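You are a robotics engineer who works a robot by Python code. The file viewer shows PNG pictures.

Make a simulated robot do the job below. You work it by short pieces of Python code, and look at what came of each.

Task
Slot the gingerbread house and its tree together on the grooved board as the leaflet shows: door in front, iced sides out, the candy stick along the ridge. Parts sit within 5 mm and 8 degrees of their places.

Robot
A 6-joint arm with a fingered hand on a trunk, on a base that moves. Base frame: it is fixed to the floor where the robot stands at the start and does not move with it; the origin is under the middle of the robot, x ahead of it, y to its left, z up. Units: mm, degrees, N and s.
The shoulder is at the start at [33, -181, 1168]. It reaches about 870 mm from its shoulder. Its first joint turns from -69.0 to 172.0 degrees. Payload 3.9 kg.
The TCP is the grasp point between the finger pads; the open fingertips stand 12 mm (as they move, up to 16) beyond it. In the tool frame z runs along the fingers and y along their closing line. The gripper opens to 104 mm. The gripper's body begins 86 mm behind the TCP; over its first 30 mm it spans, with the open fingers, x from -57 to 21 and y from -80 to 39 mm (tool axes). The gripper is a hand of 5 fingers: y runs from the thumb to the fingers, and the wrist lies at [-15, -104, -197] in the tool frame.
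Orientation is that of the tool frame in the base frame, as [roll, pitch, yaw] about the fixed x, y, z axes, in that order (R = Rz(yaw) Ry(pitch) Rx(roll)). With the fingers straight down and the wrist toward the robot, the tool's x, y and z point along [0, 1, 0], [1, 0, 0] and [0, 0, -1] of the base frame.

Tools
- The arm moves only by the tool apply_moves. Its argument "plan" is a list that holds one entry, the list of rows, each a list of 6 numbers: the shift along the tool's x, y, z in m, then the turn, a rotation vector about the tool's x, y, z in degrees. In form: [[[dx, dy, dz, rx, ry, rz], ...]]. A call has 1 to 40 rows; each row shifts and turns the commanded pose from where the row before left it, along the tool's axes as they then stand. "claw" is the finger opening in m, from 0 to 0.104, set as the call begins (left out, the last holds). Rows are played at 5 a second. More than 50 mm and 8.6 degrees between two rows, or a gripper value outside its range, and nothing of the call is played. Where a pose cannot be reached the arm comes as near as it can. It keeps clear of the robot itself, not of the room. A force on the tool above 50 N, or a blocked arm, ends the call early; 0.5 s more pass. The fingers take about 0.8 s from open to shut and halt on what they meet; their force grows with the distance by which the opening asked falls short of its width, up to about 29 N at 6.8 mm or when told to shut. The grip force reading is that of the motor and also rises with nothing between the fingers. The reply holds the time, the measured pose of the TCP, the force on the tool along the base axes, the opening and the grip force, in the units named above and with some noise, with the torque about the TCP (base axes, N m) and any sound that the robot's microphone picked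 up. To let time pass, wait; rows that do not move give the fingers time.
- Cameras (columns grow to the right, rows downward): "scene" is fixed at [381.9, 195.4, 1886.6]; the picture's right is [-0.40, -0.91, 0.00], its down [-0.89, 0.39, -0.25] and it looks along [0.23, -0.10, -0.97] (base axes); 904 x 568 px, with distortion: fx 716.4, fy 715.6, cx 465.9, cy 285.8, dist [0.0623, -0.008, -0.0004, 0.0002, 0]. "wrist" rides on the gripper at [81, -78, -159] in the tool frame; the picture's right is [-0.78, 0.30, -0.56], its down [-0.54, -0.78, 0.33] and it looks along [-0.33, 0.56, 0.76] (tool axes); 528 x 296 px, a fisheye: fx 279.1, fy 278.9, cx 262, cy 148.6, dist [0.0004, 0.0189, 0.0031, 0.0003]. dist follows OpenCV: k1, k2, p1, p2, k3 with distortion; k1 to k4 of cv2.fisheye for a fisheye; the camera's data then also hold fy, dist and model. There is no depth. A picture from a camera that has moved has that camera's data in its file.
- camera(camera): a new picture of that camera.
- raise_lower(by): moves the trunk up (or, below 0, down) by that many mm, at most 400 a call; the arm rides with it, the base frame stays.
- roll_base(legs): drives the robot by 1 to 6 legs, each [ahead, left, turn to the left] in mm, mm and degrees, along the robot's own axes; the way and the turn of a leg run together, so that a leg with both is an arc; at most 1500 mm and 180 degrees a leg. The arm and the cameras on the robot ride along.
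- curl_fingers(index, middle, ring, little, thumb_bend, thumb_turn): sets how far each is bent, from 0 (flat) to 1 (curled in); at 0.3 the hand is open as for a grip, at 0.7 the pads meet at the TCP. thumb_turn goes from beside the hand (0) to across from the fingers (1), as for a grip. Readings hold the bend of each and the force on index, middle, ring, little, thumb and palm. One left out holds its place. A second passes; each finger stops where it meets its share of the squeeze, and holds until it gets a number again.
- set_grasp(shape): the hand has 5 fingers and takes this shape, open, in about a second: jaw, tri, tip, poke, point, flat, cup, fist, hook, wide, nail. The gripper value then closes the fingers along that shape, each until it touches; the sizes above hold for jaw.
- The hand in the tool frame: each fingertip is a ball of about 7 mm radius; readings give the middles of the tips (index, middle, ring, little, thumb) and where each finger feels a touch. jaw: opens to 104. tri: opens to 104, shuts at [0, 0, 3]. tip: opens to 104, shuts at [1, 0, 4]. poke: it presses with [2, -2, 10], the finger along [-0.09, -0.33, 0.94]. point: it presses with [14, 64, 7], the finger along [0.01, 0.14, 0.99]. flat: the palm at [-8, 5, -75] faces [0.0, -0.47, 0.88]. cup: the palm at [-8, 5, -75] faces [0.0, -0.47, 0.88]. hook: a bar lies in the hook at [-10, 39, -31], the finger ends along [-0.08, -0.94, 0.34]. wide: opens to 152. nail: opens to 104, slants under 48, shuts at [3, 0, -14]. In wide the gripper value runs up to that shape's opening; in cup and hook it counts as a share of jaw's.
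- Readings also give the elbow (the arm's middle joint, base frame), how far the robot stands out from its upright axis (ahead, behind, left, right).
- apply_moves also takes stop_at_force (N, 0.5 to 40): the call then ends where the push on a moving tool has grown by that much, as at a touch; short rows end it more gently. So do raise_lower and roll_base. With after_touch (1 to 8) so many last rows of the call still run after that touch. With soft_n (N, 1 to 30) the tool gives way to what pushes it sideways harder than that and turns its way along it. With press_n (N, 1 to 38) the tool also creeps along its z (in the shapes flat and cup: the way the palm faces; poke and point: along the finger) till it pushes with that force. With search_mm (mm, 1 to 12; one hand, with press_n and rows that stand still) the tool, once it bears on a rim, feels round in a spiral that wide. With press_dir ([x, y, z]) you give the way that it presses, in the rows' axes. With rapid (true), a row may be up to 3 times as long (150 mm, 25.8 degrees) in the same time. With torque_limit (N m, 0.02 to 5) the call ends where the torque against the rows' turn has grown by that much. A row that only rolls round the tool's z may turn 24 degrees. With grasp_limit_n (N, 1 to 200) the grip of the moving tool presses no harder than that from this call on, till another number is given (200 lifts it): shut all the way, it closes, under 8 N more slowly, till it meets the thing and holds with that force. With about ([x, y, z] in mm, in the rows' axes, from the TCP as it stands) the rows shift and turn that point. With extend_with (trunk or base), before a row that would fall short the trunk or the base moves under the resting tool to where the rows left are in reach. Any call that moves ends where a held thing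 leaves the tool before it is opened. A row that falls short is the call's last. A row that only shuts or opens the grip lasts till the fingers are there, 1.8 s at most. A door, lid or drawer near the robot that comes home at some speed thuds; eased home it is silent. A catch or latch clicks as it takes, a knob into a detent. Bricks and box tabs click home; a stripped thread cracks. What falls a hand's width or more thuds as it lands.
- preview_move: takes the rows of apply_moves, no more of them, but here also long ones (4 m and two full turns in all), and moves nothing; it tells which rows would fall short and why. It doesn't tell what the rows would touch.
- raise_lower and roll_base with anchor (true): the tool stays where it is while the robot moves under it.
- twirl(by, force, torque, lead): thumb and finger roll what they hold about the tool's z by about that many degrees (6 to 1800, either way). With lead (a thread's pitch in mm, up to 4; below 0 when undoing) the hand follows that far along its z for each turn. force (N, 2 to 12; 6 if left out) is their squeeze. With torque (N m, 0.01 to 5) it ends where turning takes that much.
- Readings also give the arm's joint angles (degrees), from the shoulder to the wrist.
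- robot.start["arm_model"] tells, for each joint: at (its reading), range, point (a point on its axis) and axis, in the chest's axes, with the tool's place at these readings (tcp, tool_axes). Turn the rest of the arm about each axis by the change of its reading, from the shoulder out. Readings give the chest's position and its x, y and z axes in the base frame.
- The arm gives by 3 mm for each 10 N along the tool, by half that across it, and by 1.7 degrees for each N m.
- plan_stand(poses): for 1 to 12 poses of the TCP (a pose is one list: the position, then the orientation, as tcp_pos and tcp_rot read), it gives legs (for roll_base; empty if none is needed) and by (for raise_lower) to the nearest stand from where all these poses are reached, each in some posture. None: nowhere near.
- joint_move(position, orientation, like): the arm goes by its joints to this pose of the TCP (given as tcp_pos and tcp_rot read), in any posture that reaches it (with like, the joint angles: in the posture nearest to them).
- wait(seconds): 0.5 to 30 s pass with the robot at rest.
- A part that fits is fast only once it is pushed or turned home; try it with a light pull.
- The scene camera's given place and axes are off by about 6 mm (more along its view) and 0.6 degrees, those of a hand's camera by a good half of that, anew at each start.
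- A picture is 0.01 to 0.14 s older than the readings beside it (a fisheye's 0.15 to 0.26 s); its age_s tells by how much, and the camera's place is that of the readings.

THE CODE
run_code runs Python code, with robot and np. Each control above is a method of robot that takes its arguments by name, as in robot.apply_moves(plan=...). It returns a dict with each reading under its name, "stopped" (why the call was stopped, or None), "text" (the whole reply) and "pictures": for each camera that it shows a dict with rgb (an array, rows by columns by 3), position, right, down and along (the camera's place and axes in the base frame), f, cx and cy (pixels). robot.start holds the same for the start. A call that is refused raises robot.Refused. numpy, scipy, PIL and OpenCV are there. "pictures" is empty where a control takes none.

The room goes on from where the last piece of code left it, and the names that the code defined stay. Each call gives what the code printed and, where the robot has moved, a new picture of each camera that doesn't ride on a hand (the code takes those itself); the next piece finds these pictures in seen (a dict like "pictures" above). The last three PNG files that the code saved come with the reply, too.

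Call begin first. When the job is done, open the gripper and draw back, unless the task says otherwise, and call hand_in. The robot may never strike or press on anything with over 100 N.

Request:
begin()

```text
The code runs in /workdir/runs/start0.
clock: 0.0
tcp_pos: [382.1, -248.4, 1064.4]
tcp_rot: [179.9, 0.0, 90.0]
contact_force: [0.2, -0.5, -0.8]
moment: [-0.01, -0.03, 0.01]
gripper_width: 103.7
grip_force: 0.1
shape: jaw
bend: [0.3, 0.3, 0.3, 0.3, 0.3, 0.97]
finger forces: [0.0, 0.1, 0.0, 0.0, 0.1, 0.0]
fingertips: [[6.2, 58.4, 3.1], [-11.9, 59.1, 4.4], [-28.2, 59.3, -0.5], [-42.9, 57.3, -18.9], [-0.3, -58.7, 2.5]]
joint angles: [46.9, 54.0, 0.0, 130.0, -116.2, 116.2, -144.7]
elbow: [185.5, -448.7, 1042.0]
trunk travel left (down, up): [-275.0, 182.0]
robot x, y, heading: [-0.8, 0.6, -0.1]
stands out: [459.0, 284.0, 284.0, 533.0]
chest position: [-4.9, -4.5, 1171.2]
chest axes: [[0.996, 0.0003, -0.0892], [0.0, 1.0, 0.0032], [0.0892, -0.0032, 0.996]]
at 0 s; pictures: scene
```

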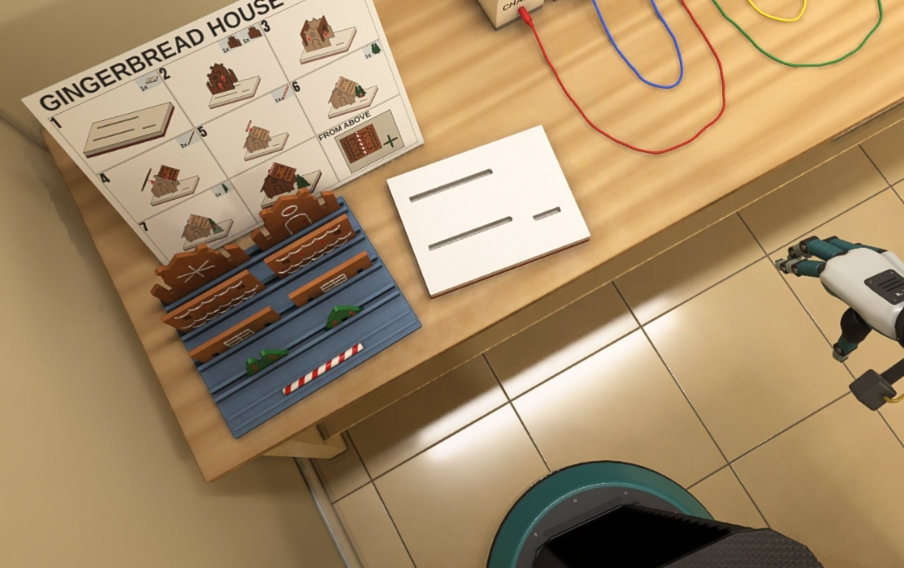

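```python
from PIL import Image
import cv2, json
st=robot.start
print(st.keys())
print({k:v for k,v in st.items() if k not in('pictures','text')})
p=robot.camera(camera='scene')['pictures']['scene']
print({k:v for k,v in p.items() if k!='rgb'})
im=Image.fromarray(p['rgb'])
im.crop((10,0,440,290)).resize((1720,1160),Image.LANCZOS).save('a.png')
im.crop((130,160,450,450)).resize((1440,1305),Image.LANCZOS).save('b.png')
w=robot.camera(camera='wrist')['pictures']['wrist']
print({k:v for k,v in w.items() if k!='rgb'})
Image.fromarray(w['rgb']).resize((1056,592),Image.LANCZOS).save('c.png')
```

```text
dict_keys(['stopped', 'text', 'clock', 'tcp_pos', 'tcp_rot', 'contact_force', 'moment', 'gripper_width', 'grip_force', 'shape', 'bend', 'finger forces', 'fingertips', 'joint angles', 'elbow', 'trunk travel left (down, up)', 'robot x, y, heading', 'stands out', 'chest position', 'chest axes', 'pictures', 'arm_model'])
{'stopped': None, 'clock': 0.0, 'tcp_pos': [382.1, -248.4, 1064.4], 'tcp_rot': [179.9, 0.0, 90.0], 'contact_force': [0.2, -0.5, -0.8], 'moment': [-0.01, -0.03, 0.01], 'gripper_width': 103.7, 'grip_force': 0.1, 'shape': 'jaw', 'bend': [0.3, 0.3, 0.3, 0.3, 0.3, 0.97], 'finger forces': [0.0, 0.1, 0.0, 0.0, 0.1, 0.0], 'fingertips': [[6.2, 58.4, 3.1], [-11.9, 59.1, 4.4], [-28.2, 59.3, -0.5], [-42.9, 57.3, -18.9], [-0.3, -58.7, 2.5]], 'joint angles': [46.9, 54.0, 0.0, 130.0, -116.2, 116.2, -144.7], 'elbow': [185.5, -448.7, 1042.0], 'trunk travel left (down, up)': [-275.0, 182.0], 'robot x, y, heading': [-0.8, 0.6, -0.1], 'stands out': [459.0, 284.0, 284.0, 533.0], 'chest position': [-4.9, -4.5, 1171.2], 'chest axes': [[0.996, 0.0003, -0.0892], [0.0, 1.0, 0.0032], [0.0892, -0.0032, 0.996]], 'arm_model': {'at': [46.92, 53.97, 0.0, 129.98, -116.16, 116.16, -144.71], 'range':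 [[-66.0, 170.0], [-23.0, 147.0], [0.0, 0.0], [2.0, 144.0], [-164.0, 164.0], [-115.0, 115.0], [-172.0, 172.0]], 'point': [[38.6, -107.8, 1.3], [38.6, -177.5, 1.6], [81.3, -257.9, -38.0], [201.2, -445.5, -108.5], [248.1, -413.4, -24.5], [272.5, -255.5, 119.6], [309.4, -255.7, 78.9]], 'axis': [[-0.0003, -1.0, 0.0032], [-0.6822, -0.0022, -0.7311], [0.0, 0.0, 0.0], [-0.5914, -0.5863, 0.5536], [0.2466, 0.5222, 0.8164], [-0.4284, 0.8144, -0.3915], [0.6715, -0.003, -0.741]], 'slides': [False, False, False, False, False, False, False], 'tcp': [394.3, -241.3, -67.4], 'tool_axes': [[-0.0004, 1.0, -0.0044], [0.9959, 0.0008, 0.0904], [0.0904, -0.0043, -0.9959]]}}
{'position': array([ 381.9,  195.4, 1886.6]), 'right': array([-0.4046, -0.9145,  0.    ]), 'down': array([-0.8852,  0.3916, -0.2511]), 'along': array([ 0.2296, -0.1016, -0.968 ]), 'f': 716.4, 'cx': 465.9, 'cy': 285.8, 'fy': 715.6, 'dist': array([ 0.0623, -0.008 , -0.0004,  0.0002,  0.    ]), 'model': 'radial', 'age_s': 0.033}
{'position': array([ 303.9, -167.4, 1224.2]), 'right': array([ 0.2963, -0.7773,  0.555 ]), 'down': array([-0.777 , -0.5342, -0.3332]), 'along': array([ 0.5555, -0.3325, -0.7622]), 'f': 279.1, 'cx': 262.0, 'cy': 148.6, 'fy': 278.9, 'dist': array([0.0004, 0.0189, 0.0031, 0.0003]), 'model': 'fisheye', 'age_s': 0.211}
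at 0 s; pictures: a.png, b.png, c.png
```

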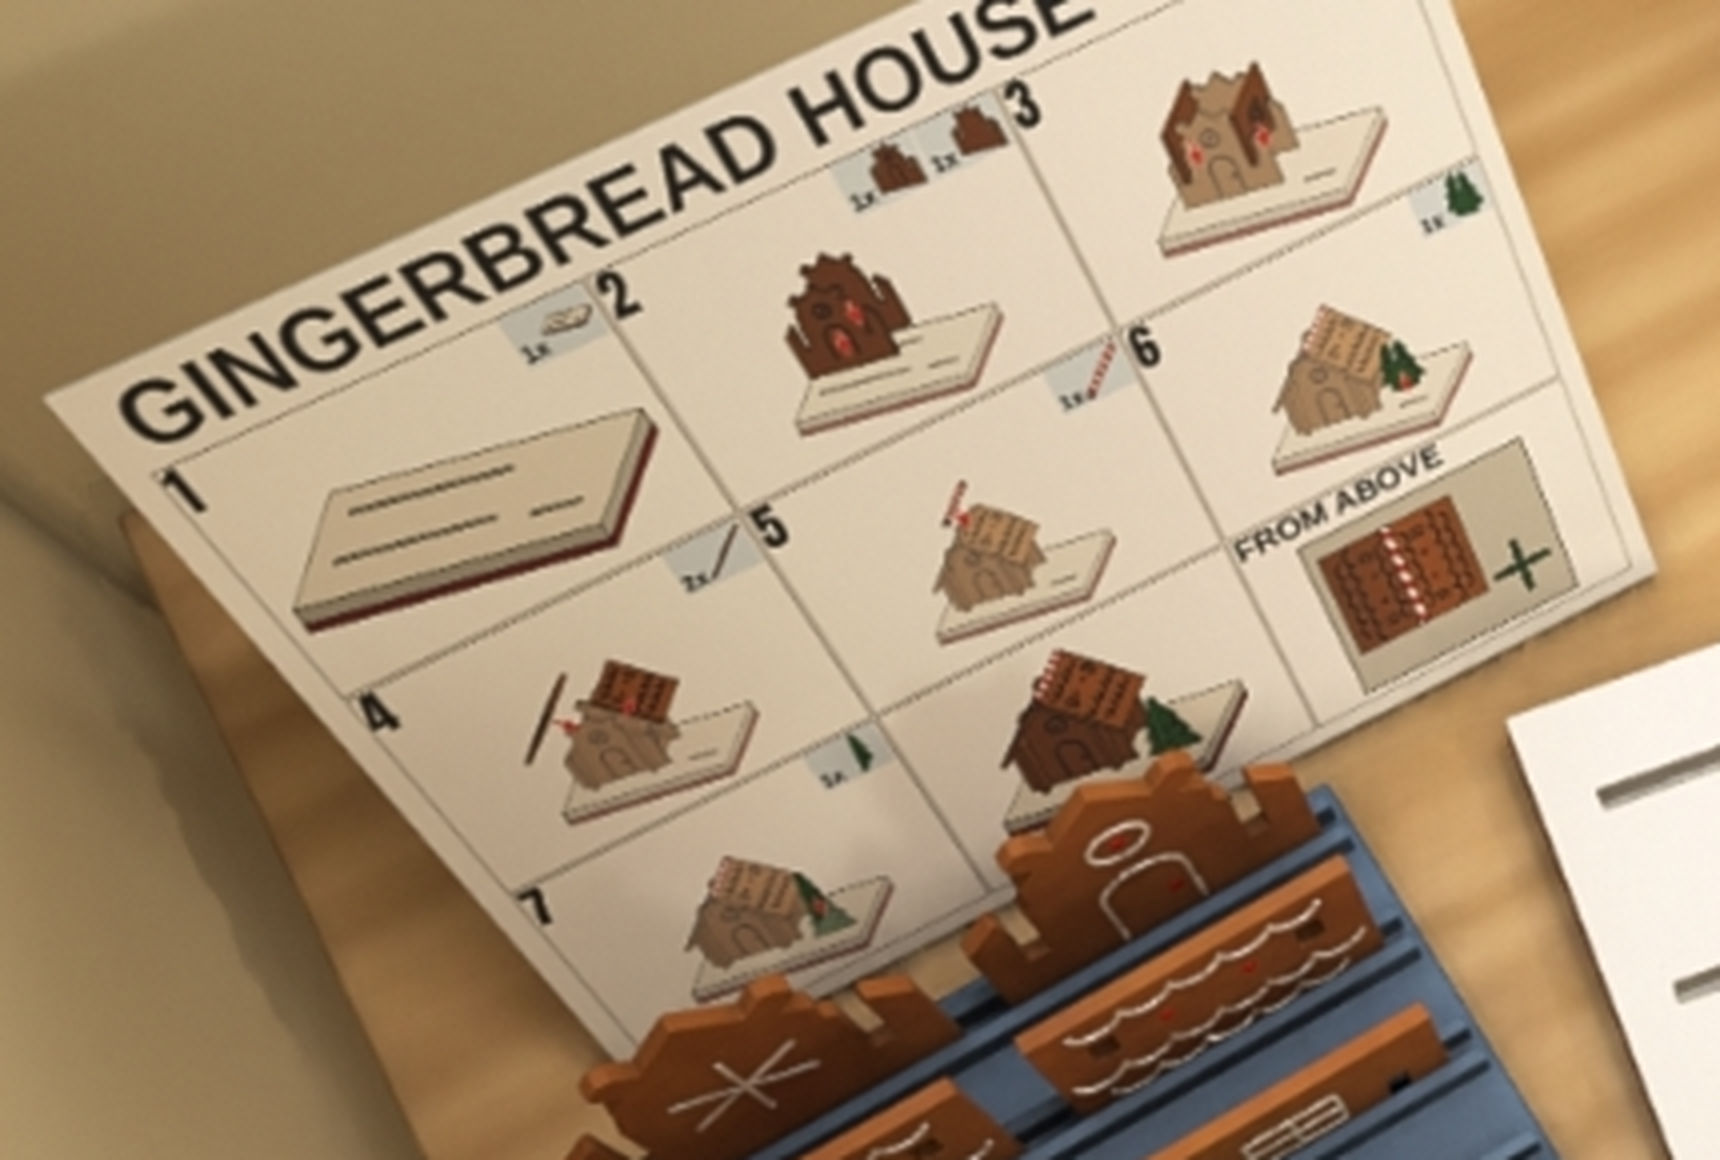

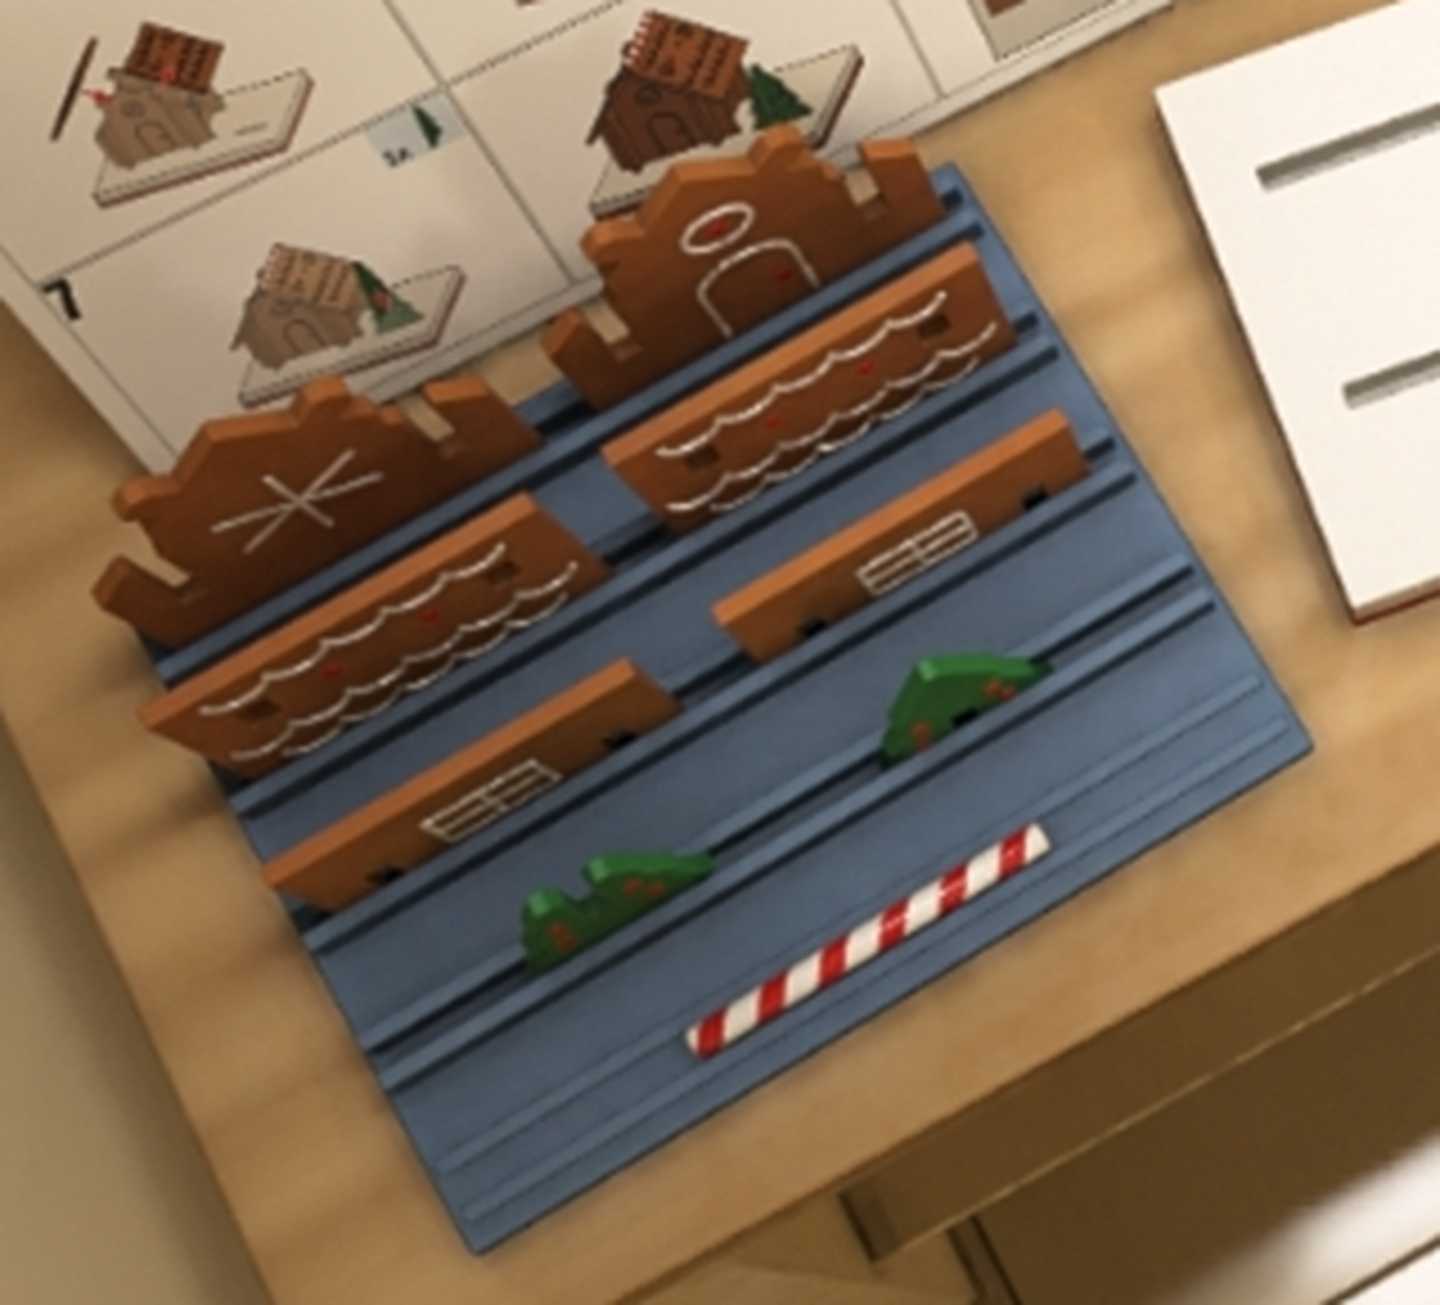

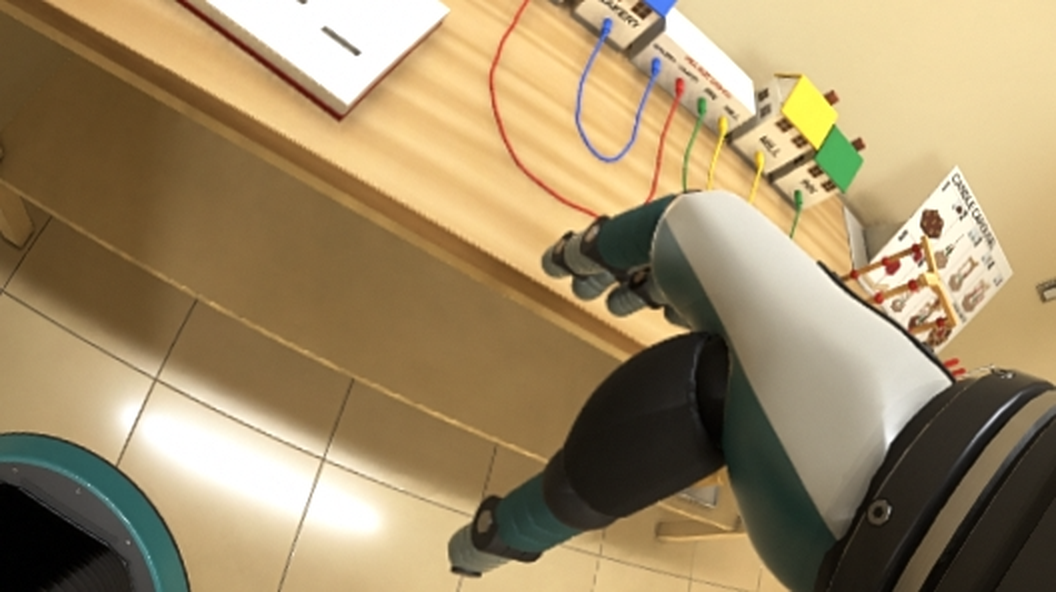

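```python
from scipy.spatial.transform import Rotation as Rot
from scipy.optimize import least_squares
np.set_printoptions(precision=2,suppress=True,linewidth=160)
def camR(p):
    M=np.array([p['right'],p['down'],p['along']],float)
    U,S,Vt=np.linalg.svd(M); return U@Vt
def KK(p): return np.array([[p['f'],0,p['cx']],[0,p['fy'],p['cy']],[0,0,1.]])
def ray(p,uv):
    uv=np.array(uv,float).reshape(-1,1,2)
    if p['model']=='fisheye': n=cv2.fisheye.undistortPoints(uv,KK(p),np.array(p['dist'],float))
    else: n=cv2.undistortPoints(uv,KK(p),np.array(p['dist'],float))
    n=n.reshape(-1,2); d=np.c_[n,np.ones(len(n))]@camR(p)
    d/=np.linalg.norm(d,axis=1)[:,None]
    return d[0] if len(d)==1 else d
def proj(p,X):
    X=np.array(X,float).reshape(-1,3); c=(X-p['position'])@camR(p).T
    if p['model']=='fisheye':
        r=np.hypot(c[:,0],c[:,1]); th=np.arctan2(r,c[:,2]); k=p['dist']
        td=th*(1+k[0]*th**2+k[1]*th**4+k[2]*th**6+k[3]*th**8)
        s=td/np.maximum(r,1e-9)
        uv=np.c_[p['f']*c[:,0]*s+p['cx'],p['fy']*c[:,1]*s+p['cy']]
    else:
        uv=cv2.projectPoints(c,np.zeros(3),np.zeros(3),KK(p),np.array(p['dist'],float))[0].reshape(-1,2)
    return uv[0] if len(uv)==1 else uv
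def onz(p,uv,z):
    d=ray(p,uv); o=np.array(p['position'])
    if d.ndim==1: return o+d*(z-o[2])/d[2]
    return o+d*((z-o[2])/d[:,2])[:,None]
def tri(obs):
    A=np.zeros((3,3));b=np.zeros(3)
    for p,uv in obs:
        d=ray(p,uv);M=np.eye(3)-np.outer(d,d);A+=M;b+=M@p['position']
    X=np.linalg.solve(A,b)
    return X,[np.round(proj(p,X)-uv,1) for p,uv in obs]
S0=p; W0=w
print(tri([(S0,(590,236)),(W0,(345/2,106/2))]))
print(tri([(S0,(542,125)),(W0,(449/2,8/2))]))
print(tri([(S0,(560,209)),(W0,(360/2,53/2))]))
print(st['text'])
im.crop((370,110,610,310)).resize((1440,1200),Image.LANCZOS).save('a.png')
```

```text
(array([ 617.87, -110.65,  871.93]), [array([-0.1,  0.1]), array([ 0.1, -0. ])])
(array([ 806.7 , -120.34,  880.59]), [array([ 0.1, -0.1]), array([-0.1, -0. ])])
(array([673.63, -88.08, 877.19]), [array([ 0.4, -0.6]), array([-0.6,  0. ])])
clock: 0.0
tcp_pos: [382.1, -248.4, 1064.4]
tcp_rot: [179.9, 0.0, 90.0]
contact_force: [0.2, -0.5, -0.8]
moment: [-0.01, -0.03, 0.01]
gripper_width: 103.7
grip_force: 0.1
shape: jaw
bend: [0.3, 0.3, 0.3, 0.3, 0.3, 0.97]
finger forces: [0.0, 0.1, 0.0, 0.0, 0.1, 0.0]
fingertips: [[6.2, 58.4, 3.1], [-11.9, 59.1, 4.4], [-28.2, 59.3, -0.5], [-42.9, 57.3, -18.9], [-0.3, -58.7, 2.5]]
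joint angles: [46.9, 54.0, 0.0, 130.0, -116.2, 116.2, -144.7]
elbow: [185.5, -448.7, 1042.0]
trunk travel left (down, up): [-275.0, 182.0]
robot x, y, heading: [-0.8, 0.6, -0.1]
stands out: [459.0, 284.0, 284.0, 533.0]
chest position: [-4.9, -4.5, 1171.2]
chest axes: [[0.996, 0.0003, -0.0892], [0.0, 1.0, 0.0032], [0.0892, -0.0032, 0.996]]
at 0 s; pictures: a.png
```

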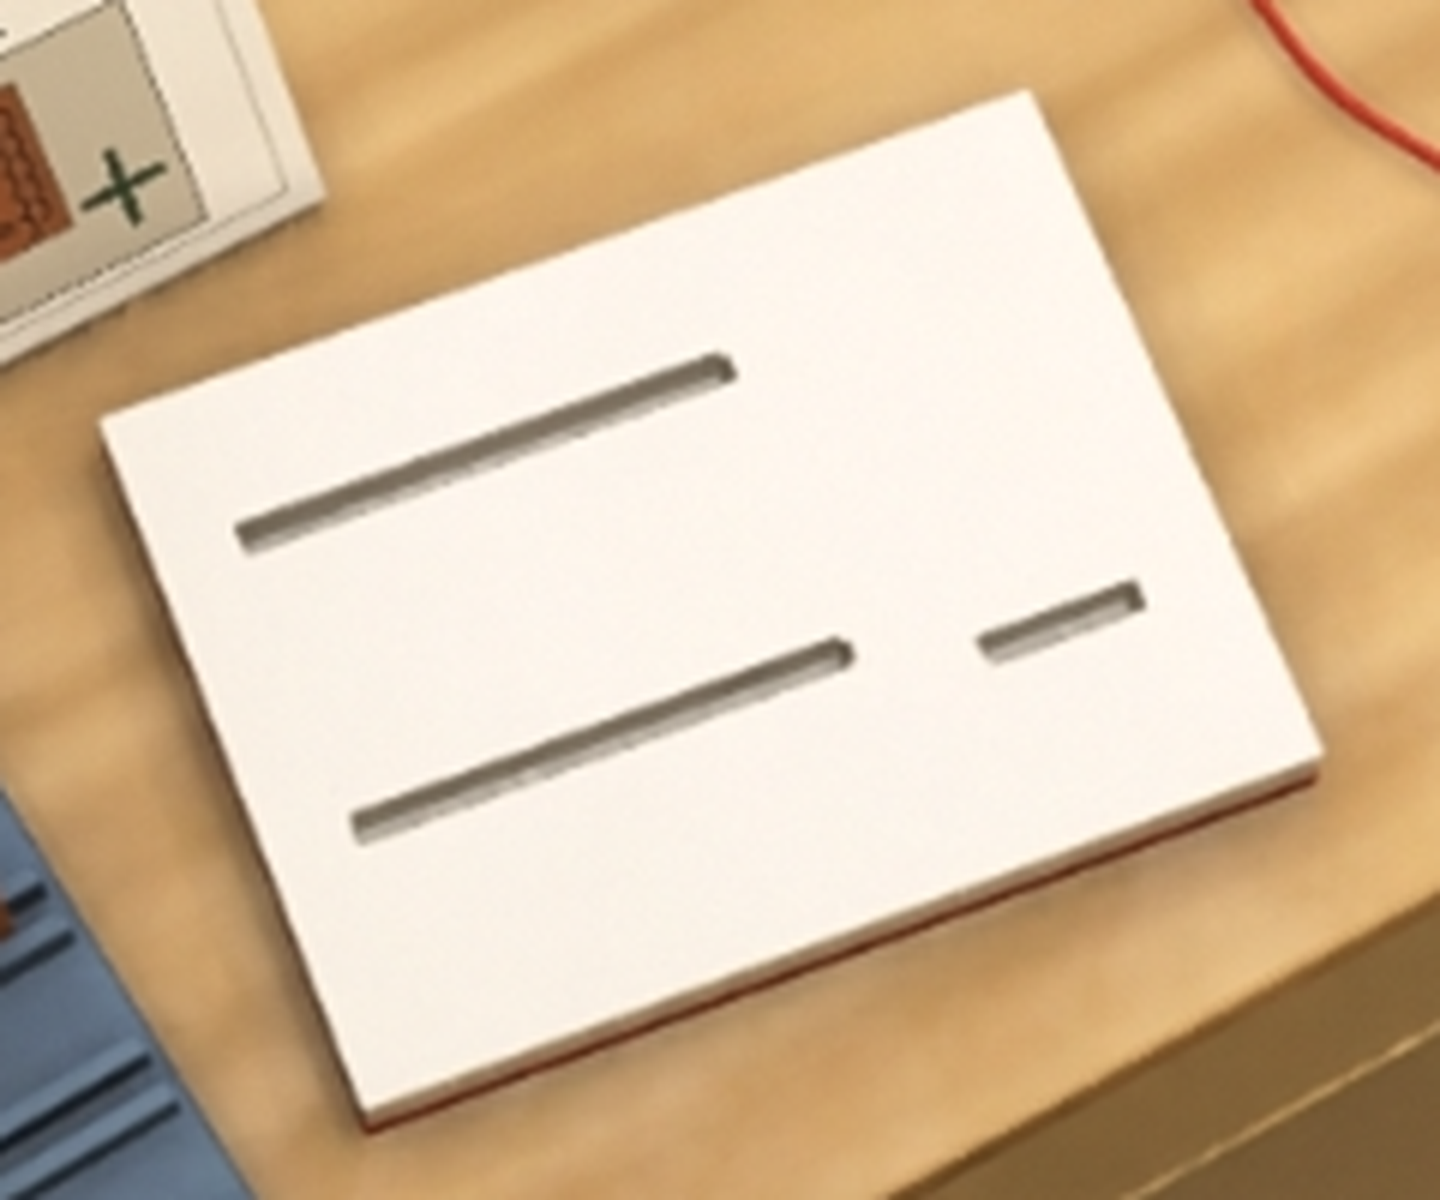

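```python
def c2(uv,o,s): return (o[0]+(uv[0]+.5)/s-.5,o[1]+(uv[1]+.5)/s-.5)
for n,uv in dict(bl=(100,420),br=(1028,90),fr=(1323,750),fl=(366,1110),g1l=(242,537),g1r=(728,366),g2l=(356,828),g2r=(848,651),g3l=(985,650),g3r=(1140,594)).items():
    print(n,onz(S0,c2(uv,(370,110),6),875))
for n,uv in dict(r_fl=(478,1252),r_fr=(1312,746),r_br=(948,162),st_l=(697,1044),st_r=(1042,835)).items():
    print(n,onz(S0,c2(uv,(130,160),4.5),862))
for n,uv in dict(t_fl=(207,481),t_f=(700,207),t_bl=(40,128),leaf_br=(424,143),leaf_bl=(168,265)).items():
    print(n,onz(S0,uv,855))
for n,uv in dict(base_f=(600,461),bl=(490,550),br=(720,520)).items():
    print(n,onz(S0,uv,250))
print(onz(S0,(305,480),0),onz(S0,(350,567),0))
```

```text
bl [822.71 132.22 875.  ]
br [ 810.26 -120.66  875.  ]
fr [ 619.18 -110.95  875.  ]
fl [630.56 141.53 875.  ]
g1l [779.28 111.66 875.  ]
g1r [772.06 -18.78 875.  ]
g2l [697.44 115.59 875.  ]
g2r [690.34 -14.62 875.  ]
g3l [676.76 -45.88 875.  ]
g3r [674.47 -87.49 875.  ]
r_fl [554.46 468.51 862.  ]
r_fr [596.78 171.55 862.  ]
r_br [832.24 205.36 862.  ]
st_l [587.13 385.5  862.  ]
st_r [605.04 262.06 862.  ]
t_fl [516.78 524.78 855.  ]
t_f [ 595.9 -288.3  855. ]
t_bl [1121.91  585.62  855.  ]
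leaf_br [864.38  53.61 855.  ]
leaf_bl [834.55 478.45 855.  ]
base_f [284.53 -85.2  250.  ]
bl [214.91 212.95 250.  ]
br [  73.24 -264.95  250.  ]
[529.98 574.11   0.  ] [293.52 544.52   0.  ]
at 0 s; pictures: none, as the robot has not moved
```

```python
AM=st['arm_model']
JP=np.array(AM['point'],float);JA=np.array(AM['axis'],float);J0=np.array(AM['at']);JR=np.array(AM['range'])
act=[0,1,3,4,5,6]
T0R=np.array(AM['tool_axes']).T; T0p=np.array(AM['tcp'])
def rv(a,th):
    a=a/np.linalg.norm(a);K=np.array([[0,-a[2],a[1]],[a[2],0,-a[0]],[-a[1],a[0],0]])
    return np.eye(3)+np.sin(th)*K+(1-np.cos(th))*K@K
def fk(q,full=False):
    R=np.eye(3);t=np.zeros(3);pts=[];axs=[]
    for i in act:
        pts.append(R@JP[i]+t);axs.append(R@JA[i])
        Ri=rv(JA[i],np.radians(q[i]-J0[i]));ti=JP[i]-Ri@JP[i]
        t=R@ti+t;R=R@Ri
    if full: return R@T0p+t,R@T0R,np.array(pts),np.array(axs)
    return R@T0p+t,R@T0R
def ik1(p,R,q0,n=60):
    q=np.array(q0,float)
    for it in range(n):
        pp,RR,pts,axs=fk(q,True)
        e=np.r_[p-pp,200*Rot.from_matrix(R@RR.T).as_rotvec()]
        if np.linalg.norm(e)<0.2: return q,0
        J=np.r_[np.cross(axs,pp-pts).T,200*axs.T]
        dq=J.T@np.linalg.solve(J@J.T+100*np.eye(6),e)
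        dq*=min(1,0.4/np.abs(dq).max())
        q[act]+=np.degrees(dq); q=np.clip(q,JR[:,0],JR[:,1])
    return q,np.linalg.norm(e)
def margin(q): return np.minimum(q-JR[:,0],JR[:,1]-q)[act].min()
rng=np.random.default_rng(0)
def ikall(p,R,chp,chR,n=14):
    pl=chR.T@(np.array(p)-chp);Rl=chR.T@R;out=[]
    for k in range(n):
        q0=J0 if k==0 else rng.uniform(JR[:,0],JR[:,1])
        q,e=ik1(pl,Rl,q0)
        if e==0 and not any(np.abs(q-o).max()<3 for o in out): out.append(q)
    return out
def Rz(a): return Rot.from_euler('z',a,degrees=True).as_matrix()
def Ry(a): return Rot.from_euler('y',a,degrees=True).as_matrix()
def Rx(a): return Rot.from_euler('x',a,degrees=True).as_matrix()
RD=np.array([[0,1,0],[1,0,0],[0,0,-1.]]).T
def Rt(yaw=0,tx=0,ty=0): return Rz(yaw)@RD@Rx(tx)@Ry(ty)
def eul(R): return Rot.from_matrix(R).as_euler('xyz',degrees=True)
def Rof(e): return Rot.from_euler('xyz',e,degrees=True).as_matrix()
print(fk(J0,True)[2])
for y in (470,490,510):
    d=ray(S0,(22,99));print(S0['position']+d*(y-S0['position'][1])/d[1])
chR0=np.array(st['chest axes']).T
poses={'door':((805,265,960),Rt(8)),'star':((785,400,960),Rt(8)),'front':((694,50,970),Rt(-3)),'back180':((776,46,970),Rt(177)),
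'wallL+90':((738,90,950),Rt(87)),'wallL-90':((738,90,950),Rt(-93)),'stick':((596,324,870),Rt(8))}
import time;t=time.time()
for chp in ([150,150,1171],[150,150,1320],[220,200,1320]):
    print(chp)
    for n,(p_,R_) in poses.items():
        s=ikall(p_,R_,np.array(chp),chR0)
        print(' ',n,[(np.round(q[act]).astype(int).tolist()) for q in s])
print(time.time()-t)
```

```text
[[  38.6 -107.8    1.3]
 [  38.6 -177.5    1.6]
 [ 201.2 -445.5 -108.5]
 [ 248.1 -413.4  -24.5]
 [ 272.5 -255.5  119.6]
 [ 309.4 -255.7   78.9]]
[ 928.25  470.   1180.34]
[ 968.04  490.   1128.9 ]
[1007.84  510.   1077.46]
[150, 150, 1171]
  door []
  star []
  front []
  back180 []
  wallL+90 [[61, 4, 60, -138, 110, 107]]
  wallL-90 []
  stick []
[150, 150, 1320]
  door []
  star []
  front []
  back180 []
  wallL+90 []
  wallL-90 [[51, -20, 60, 127, 111, -90]]
  stick []
[220, 200, 1320]
  door []
  star []
  front [[15, -21, 118, -21, -89, -7]]
  back180 []
  wallL+90 [[37, 11, 73, -132, 103, 99], [36, -1, 91, 39, -113, -68]]
  wallL-90 []
  stick []
14.138047695159912
at 0 s; pictures: none, as the robot has not moved
```

```python
JAn=JA.copy()
for i in act: JAn[i]/=np.linalg.norm(JA[i])
def skew(a): return np.array([[0,-a[2],a[1]],[a[2],0,-a[0]],[-a[1],a[0],0]])
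KS={i:(skew(JAn[i]),skew(JAn[i])@skew(JAn[i])) for i in act}
def fkb(Q):
    n=len(Q);R=np.tile(np.eye(3),(n,1,1));t=np.zeros((n,3));pts=[];axs=[]
    for i in act:
        pts.append(R@JP[i]+t);axs.append(R@JAn[i])
        th=np.radians(Q[:,i]-J0[i])[:,None,None]
        Ri=np.eye(3)+np.sin(th)*KS[i][0]+(1-np.cos(th))*KS[i][1]
        ti=JP[i]-Ri@JP[i]
        t=(R@ti[...,None])[...,0]+t;R=R@Ri
    return R@T0p+t,R@T0R,np.stack(pts,1),np.stack(axs,1)
def ikb(P,Rs,Q,n=40):
    Q=Q.copy()
    for it in range(n):
        pp,RR,pts,axs=fkb(Q)
        e=np.c_[P-pp,200*Rot.from_matrix(Rs@RR.transpose(0,2,1)).as_rotvec()]
        J=np.concatenate([np.cross(axs,pp[:,None]-pts),200*axs],2).transpose(0,2,1)
        lam=(25+0.05*(e**2).sum(1))[:,None,None]
        dq=(J.transpose(0,2,1)@np.linalg.solve(J@J.transpose(0,2,1)+lam*np.eye(6),e[...,None]))[...,0]
        dq*=np.minimum(1,0.6/np.abs(dq).max(1))[:,None]
        Q[:,act]+=np.degrees(dq)
        Q[:,[4,6]]=(Q[:,[4,6]]+180)%360-180
        Q[:,[0,1,3]]=np.clip(Q[:,[0,1,3]],JR[[0,1,3],0]-15,JR[[0,1,3],1]+15)
        Q[:,5]=(Q[:,5]+180)%360-180
    return Q,np.linalg.norm(e,axis=1)
SEEDS=np.array([[a,b,0,c,d,e,0] for a,b in((40,10),(60,70),(120,60)) for c in (80,) for d in (-120,0,120) for e in (-80,80)],float)
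def iks(plist,chp,chR):
    n=len(SEEDS)
    P=np.repeat([chR.T@(np.array(p)-chp) for p,R in plist],n,0);Rs=np.repeat([chR.T@R for p,R in plist],n,0)
    Q,e=ikb(P,Rs,np.tile(SEEDS,(len(plist),1)))
    M=np.minimum(Q-JR[:,0],JR[:,1]-Q)[:,act].min(1); M[e>1]=-99
    return Q.reshape(-1,n,7),M.reshape(-1,n)
poses={'door':((805,265,960),Rt(8)),'star':((785,400,960),Rt(8)),'front':((694,50,970),Rt(-3)),'back180':((776,46,970),Rt(177)),
'wall+90':((738,50,950),Rt(87)),'wall-90':((738,50,950),Rt(-93)),'stick':((596,324,870),Rt(8))}
t=time.time()
print(list(poses))
for hd in (0,40):
  for bx,by in ((220,150),(220,250),(230,0)):
    for z in (1100,1200,1280,1350):
        Q,M=iks(list(poses.values()),np.array([bx,by,z]),Rz(hd)@chR0)
        print(hd,bx,by,z,M.max(1).round())
print(time.time()-t)
print(robot.plan_stand(poses=[list(map(float,list(p_)+list(eul(R_)))) for p_,R_ in poses.values()])['text'])
```

```text
['door', 'star', 'front', 'back180', 'wall+90', 'wall-90', 'stick']
0 220 150 1100 [-10. -99. -13. -32.  -8. -12. -99.]
0 220 150 1200 [-11. -99. -12. -25.   0.  -8. -99.]
0 220 150 1280 [ -8. -99. -12. -13.   8.  -2. -99.]
0 220 150 1350 [ -6. -99.  -9. -99.  16.   2. -99.]
0 220 250 1100 [ -2. -99.  -8. -37.  -5. -12. -99.]
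0 220 250 1200 [ -2. -99.   6. -29.   1.  -4. -99.]
0 220 250 1280 [ -3. -99.  14. -17.   8.   4. -99.]
0 220 250 1350 [ -5. -11.  15. -99.  16.   6. -99.]
0 230 0 1100 [-99. -99. -99. -99.  -7. -99. -99.]
0 230 0 1200 [-99. -99. -99. -99.   1. -99. -99.]
0 230 0 1280 [-99. -99. -99. -99.  10. -99. -99.]
0 230 0 1350 [-99. -99. -99. -99.  13. -13. -99.]
40 220 150 1100 [ -6.   6. -99.  12. -99.   2. -99.]
40 220 150 1200 [  7.   5. -99.  25. -99.  -7.  -7.]
40 220 150 1280 [ 19.   6. -99. -18. -99.  -2.   3.]
40 220 150 1350 [ 25.   8. -99. -11. -99.  -2.   8.]
40 220 250 1100 [ 14.  -4. -99.  -3. -99. -99. -25.]
40 220 250 1200 [ 21.   9. -99.  11. -99. -99.  -9.]
40 220 250 1280 [ 19.  17. -99.  25. -99.   8.  -5.]
40 220 250 1350 [ 30.  17. -99.  -5. -99.   2.  -2.]
40 230 0 1100 [  6.   9. -10.   2.  33. -36. -99.]
40 230 0 1200 [  6.   9.  -2.   3.  35. -30. -99.]
40 230 0 1280 [  7.  10.  11.   1.  32. -22. -99.]
40 230 0 1350 [  8.  10.  12. -14.  41. -14.  -9.]
3.529482841491699
legs: None
by: None
at 0 s; pictures: scene
```

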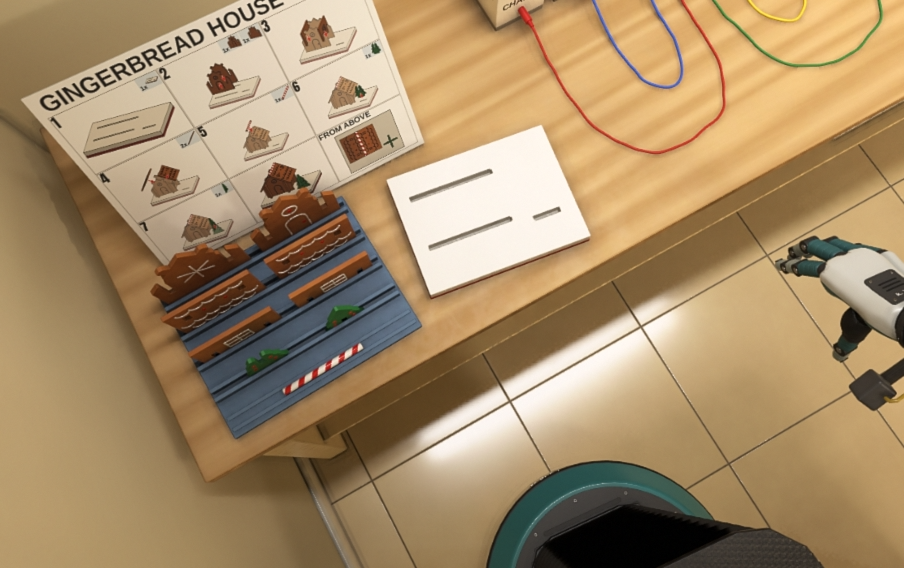

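```python
poses={'door':((805,265,960),Rt(8)),'star':((785,400,960),Rt(8)),'front':((694,50,970),Rt(-3)),'back180':((776,46,970),Rt(177)),
'wall+90':((738,50,950),Rt(87)),'wall-90':((738,50,950),Rt(-93)),'stick':((596,324,870),Rt(8)),'wallrk':((690,390,930),Rt(8)),'tree':((675,-66,920),Rt(-3))}
res=[];t=time.time()
for hd in (15,30,45,60,75,90):
  for bx in (120,220):
   for by in (-200,-100,0,100,200):
    for z in (1220,1330):
        Q,M=iks(list(poses.values()),np.array([bx,by,z]),Rz(hd)@chR0)
        res.append((hd,bx,by,z,M.max(1).round()))
print(time.time()-t,list(poses))
res.sort(key=lambda r:-np.clip(r[4],-15,12).sum())
for r in res[:25]: print(r)
```

```text
16.952969312667847 ['door', 'star', 'front', 'back180', 'wall+90', 'wall-90', 'stick', 'wallrk', 'tree']
(30, 120, 100, 1330, array([ 16.,   6.,  23., -99.,  31.,  -3.,   5.,   9.,  25.]))
(45, 120, 100, 1330, array([ 35.,  20.,  25.,  -7.,  58.,  -4.,   5.,  11., -99.]))
(15, 120, 200, 1330, array([  9.,   4.,  27., -99.,  22.,   7.,  -6.,   1.,  35.]))
(45, 120, 0, 1220, array([ 24.,  14.,  10.,  -7.,  38., -23.,  11.,  11., -99.]))
(45, 120, 0, 1330, array([ 24., -99.,  19., -99.,  45., -10.,  13.,  11.,  20.]))
(60, 220, -100, 1330, array([ 26.,  17.,  11.,  -6., -99., -26.,  10.,  16.,   8.]))
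(45, 220, 0, 1330, array([ 15.,  12.,  14., -14.,  38., -20.,  -4.,   6.,   7.]))
(60, 220, 0, 1330, array([ 25.,  21.,  10.,  15., -99., -20.,  16.,  10., -99.]))
(15, 120, 200, 1220, array([  8.,   4.,  12., -99.,  11.,  -5.,  -7.,  -3.,  27.]))
(45, 120, 200, 1220, array([ 17.,  20., -99.,   7., -99.,   7.,  12.,  16., -99.]))
(30, 120, 0, 1330, array([  9., -99.,  16., -99.,  30.,   0.,  -3.,   3.,  30.]))
(30, 120, 200, 1330, array([ 26.,  11.,  23., -99.,  33.,  -4.,  -0.,   2., -99.]))
(60, 120, -100, 1330, array([ 34., -99.,  18.,  -3.,  45., -14.,  12.,  18., -99.]))
(75, 220, -200, 1330, array([ 33., -99.,   6.,   3., -99., -23.,  16.,  16.,  14.]))
(45, 120, -100, 1330, array([ 13., -99.,  23., -99.,  39.,  -3.,   7., -99.,  27.]))
(60, 220, -200, 1330, array([ 20., -99.,  17.,  -5.,  32., -19.,   8., -99.,  20.]))
(60, 220, -100, 1220, array([ 18.,  17.,  -4.,  22., -99., -40.,   7.,  17., -99.]))
(45, 220, 100, 1330, array([ 25.,  10.,   9., -11., -99.,  -3.,   6.,  14., -99.]))
(30, 220, 100, 1330, array([  6.,   7.,  13., -20.,  42., -11., -14.,  -5.,  11.]))
(30, 120, 100, 1220, array([ 15.,   4.,  13., -99.,  21., -15.,  -0.,   7., -99.]))
(60, 120, 100, 1330, array([ 33.,  34., -99.,  -4., -99.,   3.,  22.,  30., -99.]))
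(75, 220, -100, 1330, array([ 23.,  34., -99.,  30., -99., -13.,  14.,  24., -99.]))
(60, 120, 0, 1220, array([ 19.,  31., -99.,  12., -99., -27.,  13.,  22., -99.]))
(60, 120, 100, 1220, array([ 33.,  19., -99.,  12., -99., -99.,  16.,  13., -99.]))
(75, 120, -100, 1220, array([ 21.,  35., -99.,  16., -99., -20.,  17.,  24., -99.]))
at 0 s; pictures: none, as the robot has not moved
```

```python
LAST=None
def show(r,keys=('clock','stopped','tcp_pos','tcp_rot','contact_force','gripper_width','grip_force','joint angles')):
    global LAST
    LAST=r
    print({k:r.get(k) for k in keys})
r=robot.raise_lower(by=150);print(r['text'])
r=robot.roll_base(legs=[[120,100,0],[0,0,40]]);print(r['text']);LAST=r
w=robot.camera(camera='wrist')['pictures']['wrist']
Image.fromarray(w['rgb']).resize((1584,888),Image.LANCZOS).save('c.png')
```

```text
clock: 2.3
tcp_pos: [381.6, -251.0, 1212.5]
tcp_rot: [179.6, -0.1, 90.0]
contact_force: [0.3, 0.7, 0.3]
moment: [0.0, 0.02, 0.01]
gripper_width: 103.7
grip_force: 0.1
shape: jaw
bend: [0.3, 0.3, 0.3, 0.3, 0.3, 0.97]
finger forces: [0.0, 0.1, 0.0, 0.0, 0.0, 0.1]
fingertips: [[6.2, 58.4, 3.1], [-11.9, 59.1, 4.4], [-28.2, 59.3, -0.5], [-42.9, 57.3, -18.9], [-0.3, -58.7, 2.5]]
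joint angles: [41.8, 50.4, 0.0, 127.1, -121.1, 116.1, -148.9]
elbow: [173.2, -435.7, 1183.4]
trunk travel left (down, up): [-425.0, 32.0]
robot x, y, heading: [-0.8, 0.6, -0.1]
stands out: [457.0, 284.0, 284.0, 520.0]
chest position: [-28.1, -5.1, 1320.5]
chest axes: [[1.0, 0.0, -0.0044], [0.0, 1.0, 0.0034], [0.0044, -0.0034, 1.0]]
clock: 5.5
tcp_pos: [572.9, 156.6, 1215.3]
tcp_rot: [179.9, -0.2, 130.5]
contact_force: [0.8, -0.4, -0.3]
moment: [-0.02, 0.03, -0.01]
gripper_width: 103.6
grip_force: 0.0
shape: jaw
bend: [0.3, 0.3, 0.3, 0.3, 0.3, 0.97]
finger forces: [0.0, 0.1, 0.0, 0.0, 0.1, 0.0]
fingertips: [[6.2, 58.4, 3.1], [-11.9, 59.1, 4.4], [-28.2, 59.3, -0.5], [-42.9, 57.3, -18.9], [-0.3, -58.7, 2.5]]
joint angles: [42.3, 49.8, 0.0, 126.8, -121.3, 116.9, -149.2]
elbow: [534.2, -117.7, 1184.7]
trunk travel left (down, up): [-423.0, 34.0]
robot x, y, heading: [118.3, 102.1, 40.3]
stands out: [459.0, 304.0, 284.0, 518.0]
chest position: [100.7, 77.5, 1320.7]
chest axes: [[0.761, 0.6488, -0.005], [-0.6488, 0.761, 0.003], [0.0058, 0.001, 1.0]]
at 6 s; pictures: scene, c.png
```

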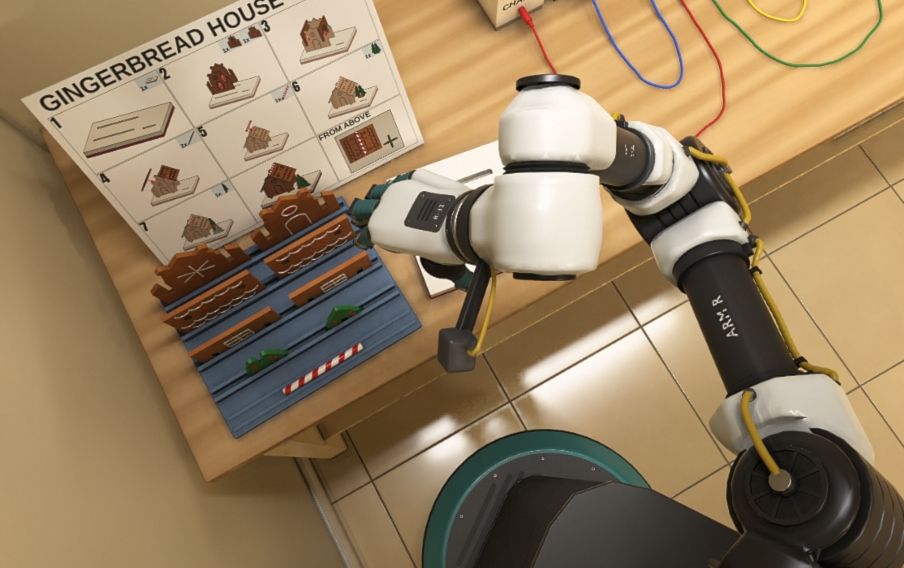

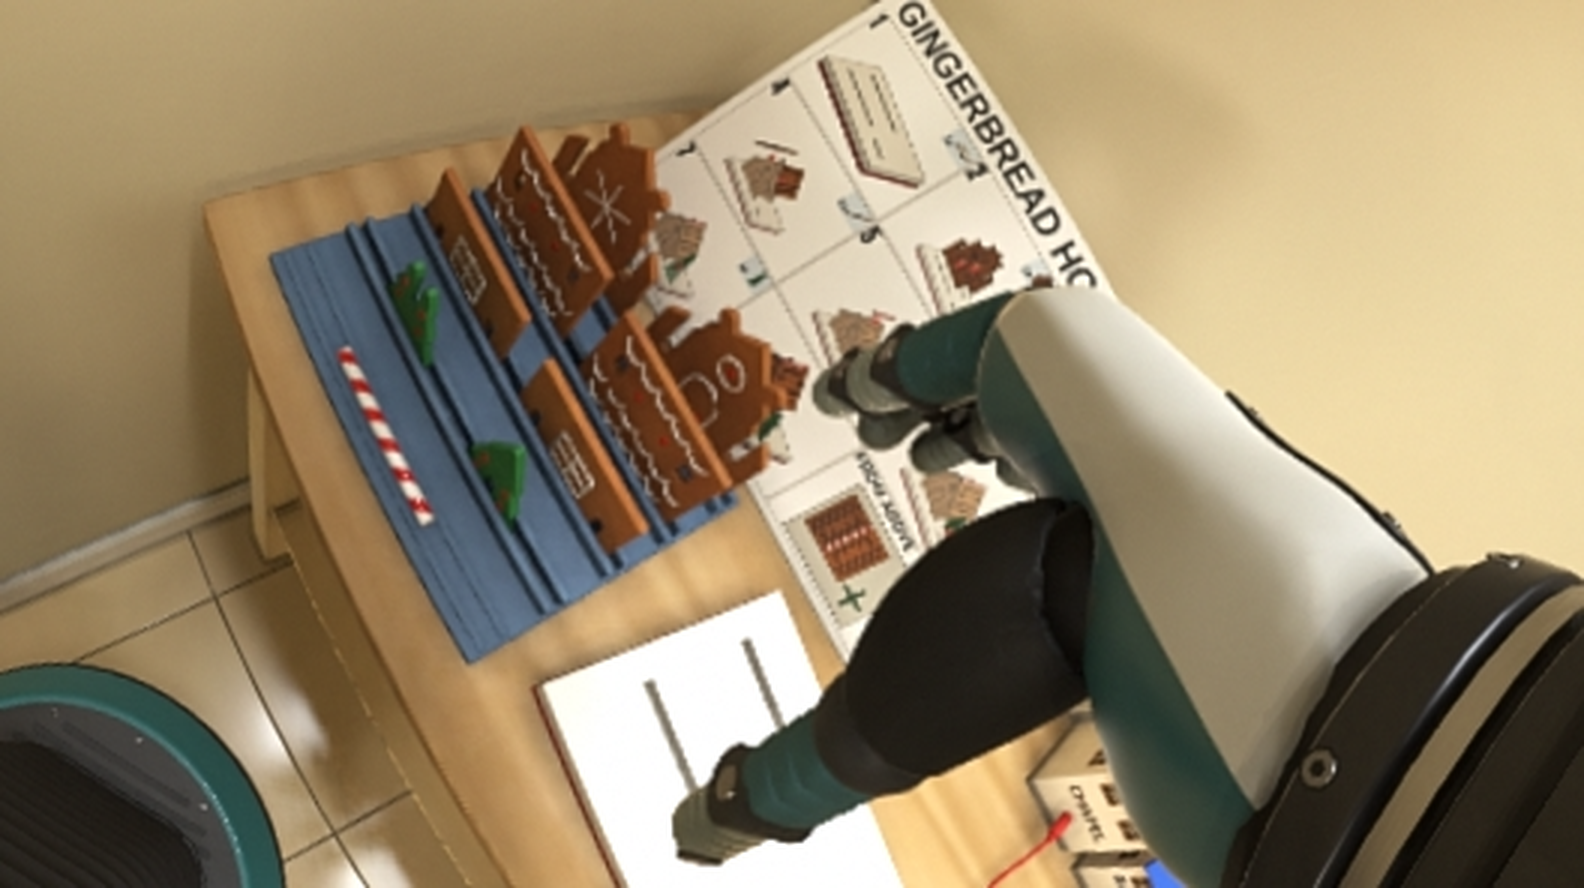

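```python
def pose(r=None):
    r=r or LAST
    return np.array(r['tcp_pos'],float),Rof(r['tcp_rot'])
def rows_to(p0,R0,p1,R1,step=30,rstep=6,ease=True):
    p1=np.array(p1,float)
    d=np.linalg.norm(p1-p0);w_=Rot.from_matrix(R0.T@R1).as_rotvec();a=np.degrees(np.linalg.norm(w_))
    n=max(1,int(np.ceil(max(d/step,a/rstep))))
    s=np.linspace(0,1,n+1)
    if ease and n>=3:
        wts=np.r_[0.5,np.ones(n-1),0.5];s=np.r_[0,np.cumsum(wts)]/wts.sum()
    rows=[];pc,Rc=p0,R0
    for k in s[1:]:
        pn=p0+(p1-p0)*k;Rn=R0@Rot.from_rotvec(w_*k).as_matrix()
        rows.append([float(x) for x in np.r_[Rc.T@(pn-pc)/1000,np.degrees(Rot.from_matrix(Rc.T@Rn).as_rotvec())]]);pc,Rc=pn,Rn
    return rows
def chest(r=None):
    r=r or LAST
    M=np.array(r['chest axes']).T;U,S,Vt=np.linalg.svd(M)
    return np.array(r['chest position'],float),U@Vt
def track(way,q=None,ch=None,p0=None,R0=None,verbose=True):
    # follow straight segments with own IK from the present posture
    chp,chR=ch or chest(); q=np.array(LAST['joint angles'],float) if q is None else q.copy()
    if p0 is None: p0,R0=pose()
    out=[]
    for p1,R1 in way:
        p1=np.array(p1,float);w_=Rot.from_matrix(R0.T@R1).as_rotvec()
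        n=max(2,int(max(np.linalg.norm(p1-p0)/25,np.degrees(np.linalg.norm(w_))/6)));mm=99;me=0
        for k in np.linspace(0,1,n+1)[1:]:
            Q,e=ikb((chR.T@(p0+(p1-p0)*k-chp))[None],(chR.T@R0@Rot.from_rotvec(w_*k).as_matrix())[None],q[None],8)
            if np.abs(Q[0]-q).max()>60: me=99
            q=Q[0];mm=min(mm,margin(q));me=max(me,e[0])
        out.append((mm,me,q.copy()))
        if verbose: print(p1,'margin %.0f err %.1f'%(mm,me),q[act].round())
        p0,R0=p1,R1
    return out
def rd():
    global LAST
    LAST=robot.camera(camera='wrist');return LAST
PICS=[]
def snap(name=None,cam='wrist',wait=0.5,sc=3):
    global LAST
    if wait: LAST=robot.wait(seconds=wait)
    rs=[robot.camera(camera=cam) for i in range(4)]
    p=dict(rs[-1]['pictures'][cam]);p['rgb']=np.mean([r['pictures'][cam]['rgb'].astype(np.float32) for r in rs],0).round().astype(np.uint8)
    p['cam']=cam
    if 'tcp_pos' in rs[-1]:
        p['tp']=np.mean([r['tcp_pos'] for r in rs],0);p['tR']=Rot.from_euler('xyz',[r['tcp_rot'] for r in rs],degrees=True).mean().as_matrix()
    else: p['tp'],p['tR']=pose()
    PICS.append(p)
    if name: Image.fromarray(p['rgb']).resize((p['rgb'].shape[1]*sc,p['rgb'].shape[0]*sc),Image.LANCZOS).save(name)
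    return p
for i in range(5):
    r=robot.wait(seconds=0.5);print(r['tcp_pos'],r['tcp_rot'],r['contact_force'],r['robot x, y, heading'])
LAST=r
for i in range(3):
    r=robot.camera(camera='wrist');print(r.keys(),r.get('tcp_pos'),r['pictures']['wrist']['position'],r['pictures']['wrist']['rgb'][10,10:14].tolist())
track([((620,200,1100),Rt(30)),((640,250,1050),Rt(8)),((640,380,1050),Rt(8)),((640,0,1000),Rt(0)),((700,0,1000),Rt(60)),((700,50,1000),Rt(90))]);
```

```text
[572.4, 156.1, 1215.5] [179.8, -0.2, 130.5] [0.5, 0.2, -0.5] [118.3, 102.1, 40.4]
[572.6, 156.3, 1214.4] [179.8, -0.2, 130.5] [-0.4, -0.8, -0.8] [118.3, 102.1, 40.3]
[572.6, 156.3, 1214.5] [179.8, -0.2, 130.5] [0.1, -0.3, -0.7] [118.3, 102.1, 40.3]
[572.6, 156.3, 1214.5] [179.8, -0.2, 130.5] [1.0, 0.0, 0.4] [118.3, 102.1, 40.3]
[572.6, 156.3, 1214.5] [179.8, -0.2, 130.5] [-0.4, -0.1, 1.4] [118.3, 102.1, 40.3]
dict_keys(['stopped', 'text', 'taken', 'pictures']) None [ 460.   167.2 1373.7] [[170, 150, 106], [169, 150, 106], [170, 150, 106], [171, 150, 107]]
dict_keys(['stopped', 'text', 'taken', 'pictures']) None [ 460.   167.2 1373.7] [[180, 157, 113], [179, 157, 112], [179, 157, 113], [178, 156, 112]]
dict_keys(['stopped', 'text', 'taken', 'pictures']) None [ 460.   167.2 1373.7] [[190, 166, 119], [188, 164, 117], [188, 164, 117], [188, 164, 117]]
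[ 620.  200. 1100.] margin 1 err 0.0 [  26.   37.  122. -148.  107. -154.]
[ 640.  250. 1050.] margin -11 err 99.0 [  26.   14.  116.  175.  110. -153.]
[ 640.  380. 1050.] margin -5 err 0.0 [  36.   -8.   98.  153.  100. -158.]
[ 640.    0. 1000.] margin -13 err 99.0 [ -24.   98.  124. -135.   63.  -87.]
[ 700.    0. 1000.] margin -9 err 99.0 [-33. 110. 104. 137. -14. -39.]
[ 700.   50. 1000.] margin -15 err 99.0 [ -44.  125.   92. -179.  -31.  -95.]
at 8 s; pictures: scene
```

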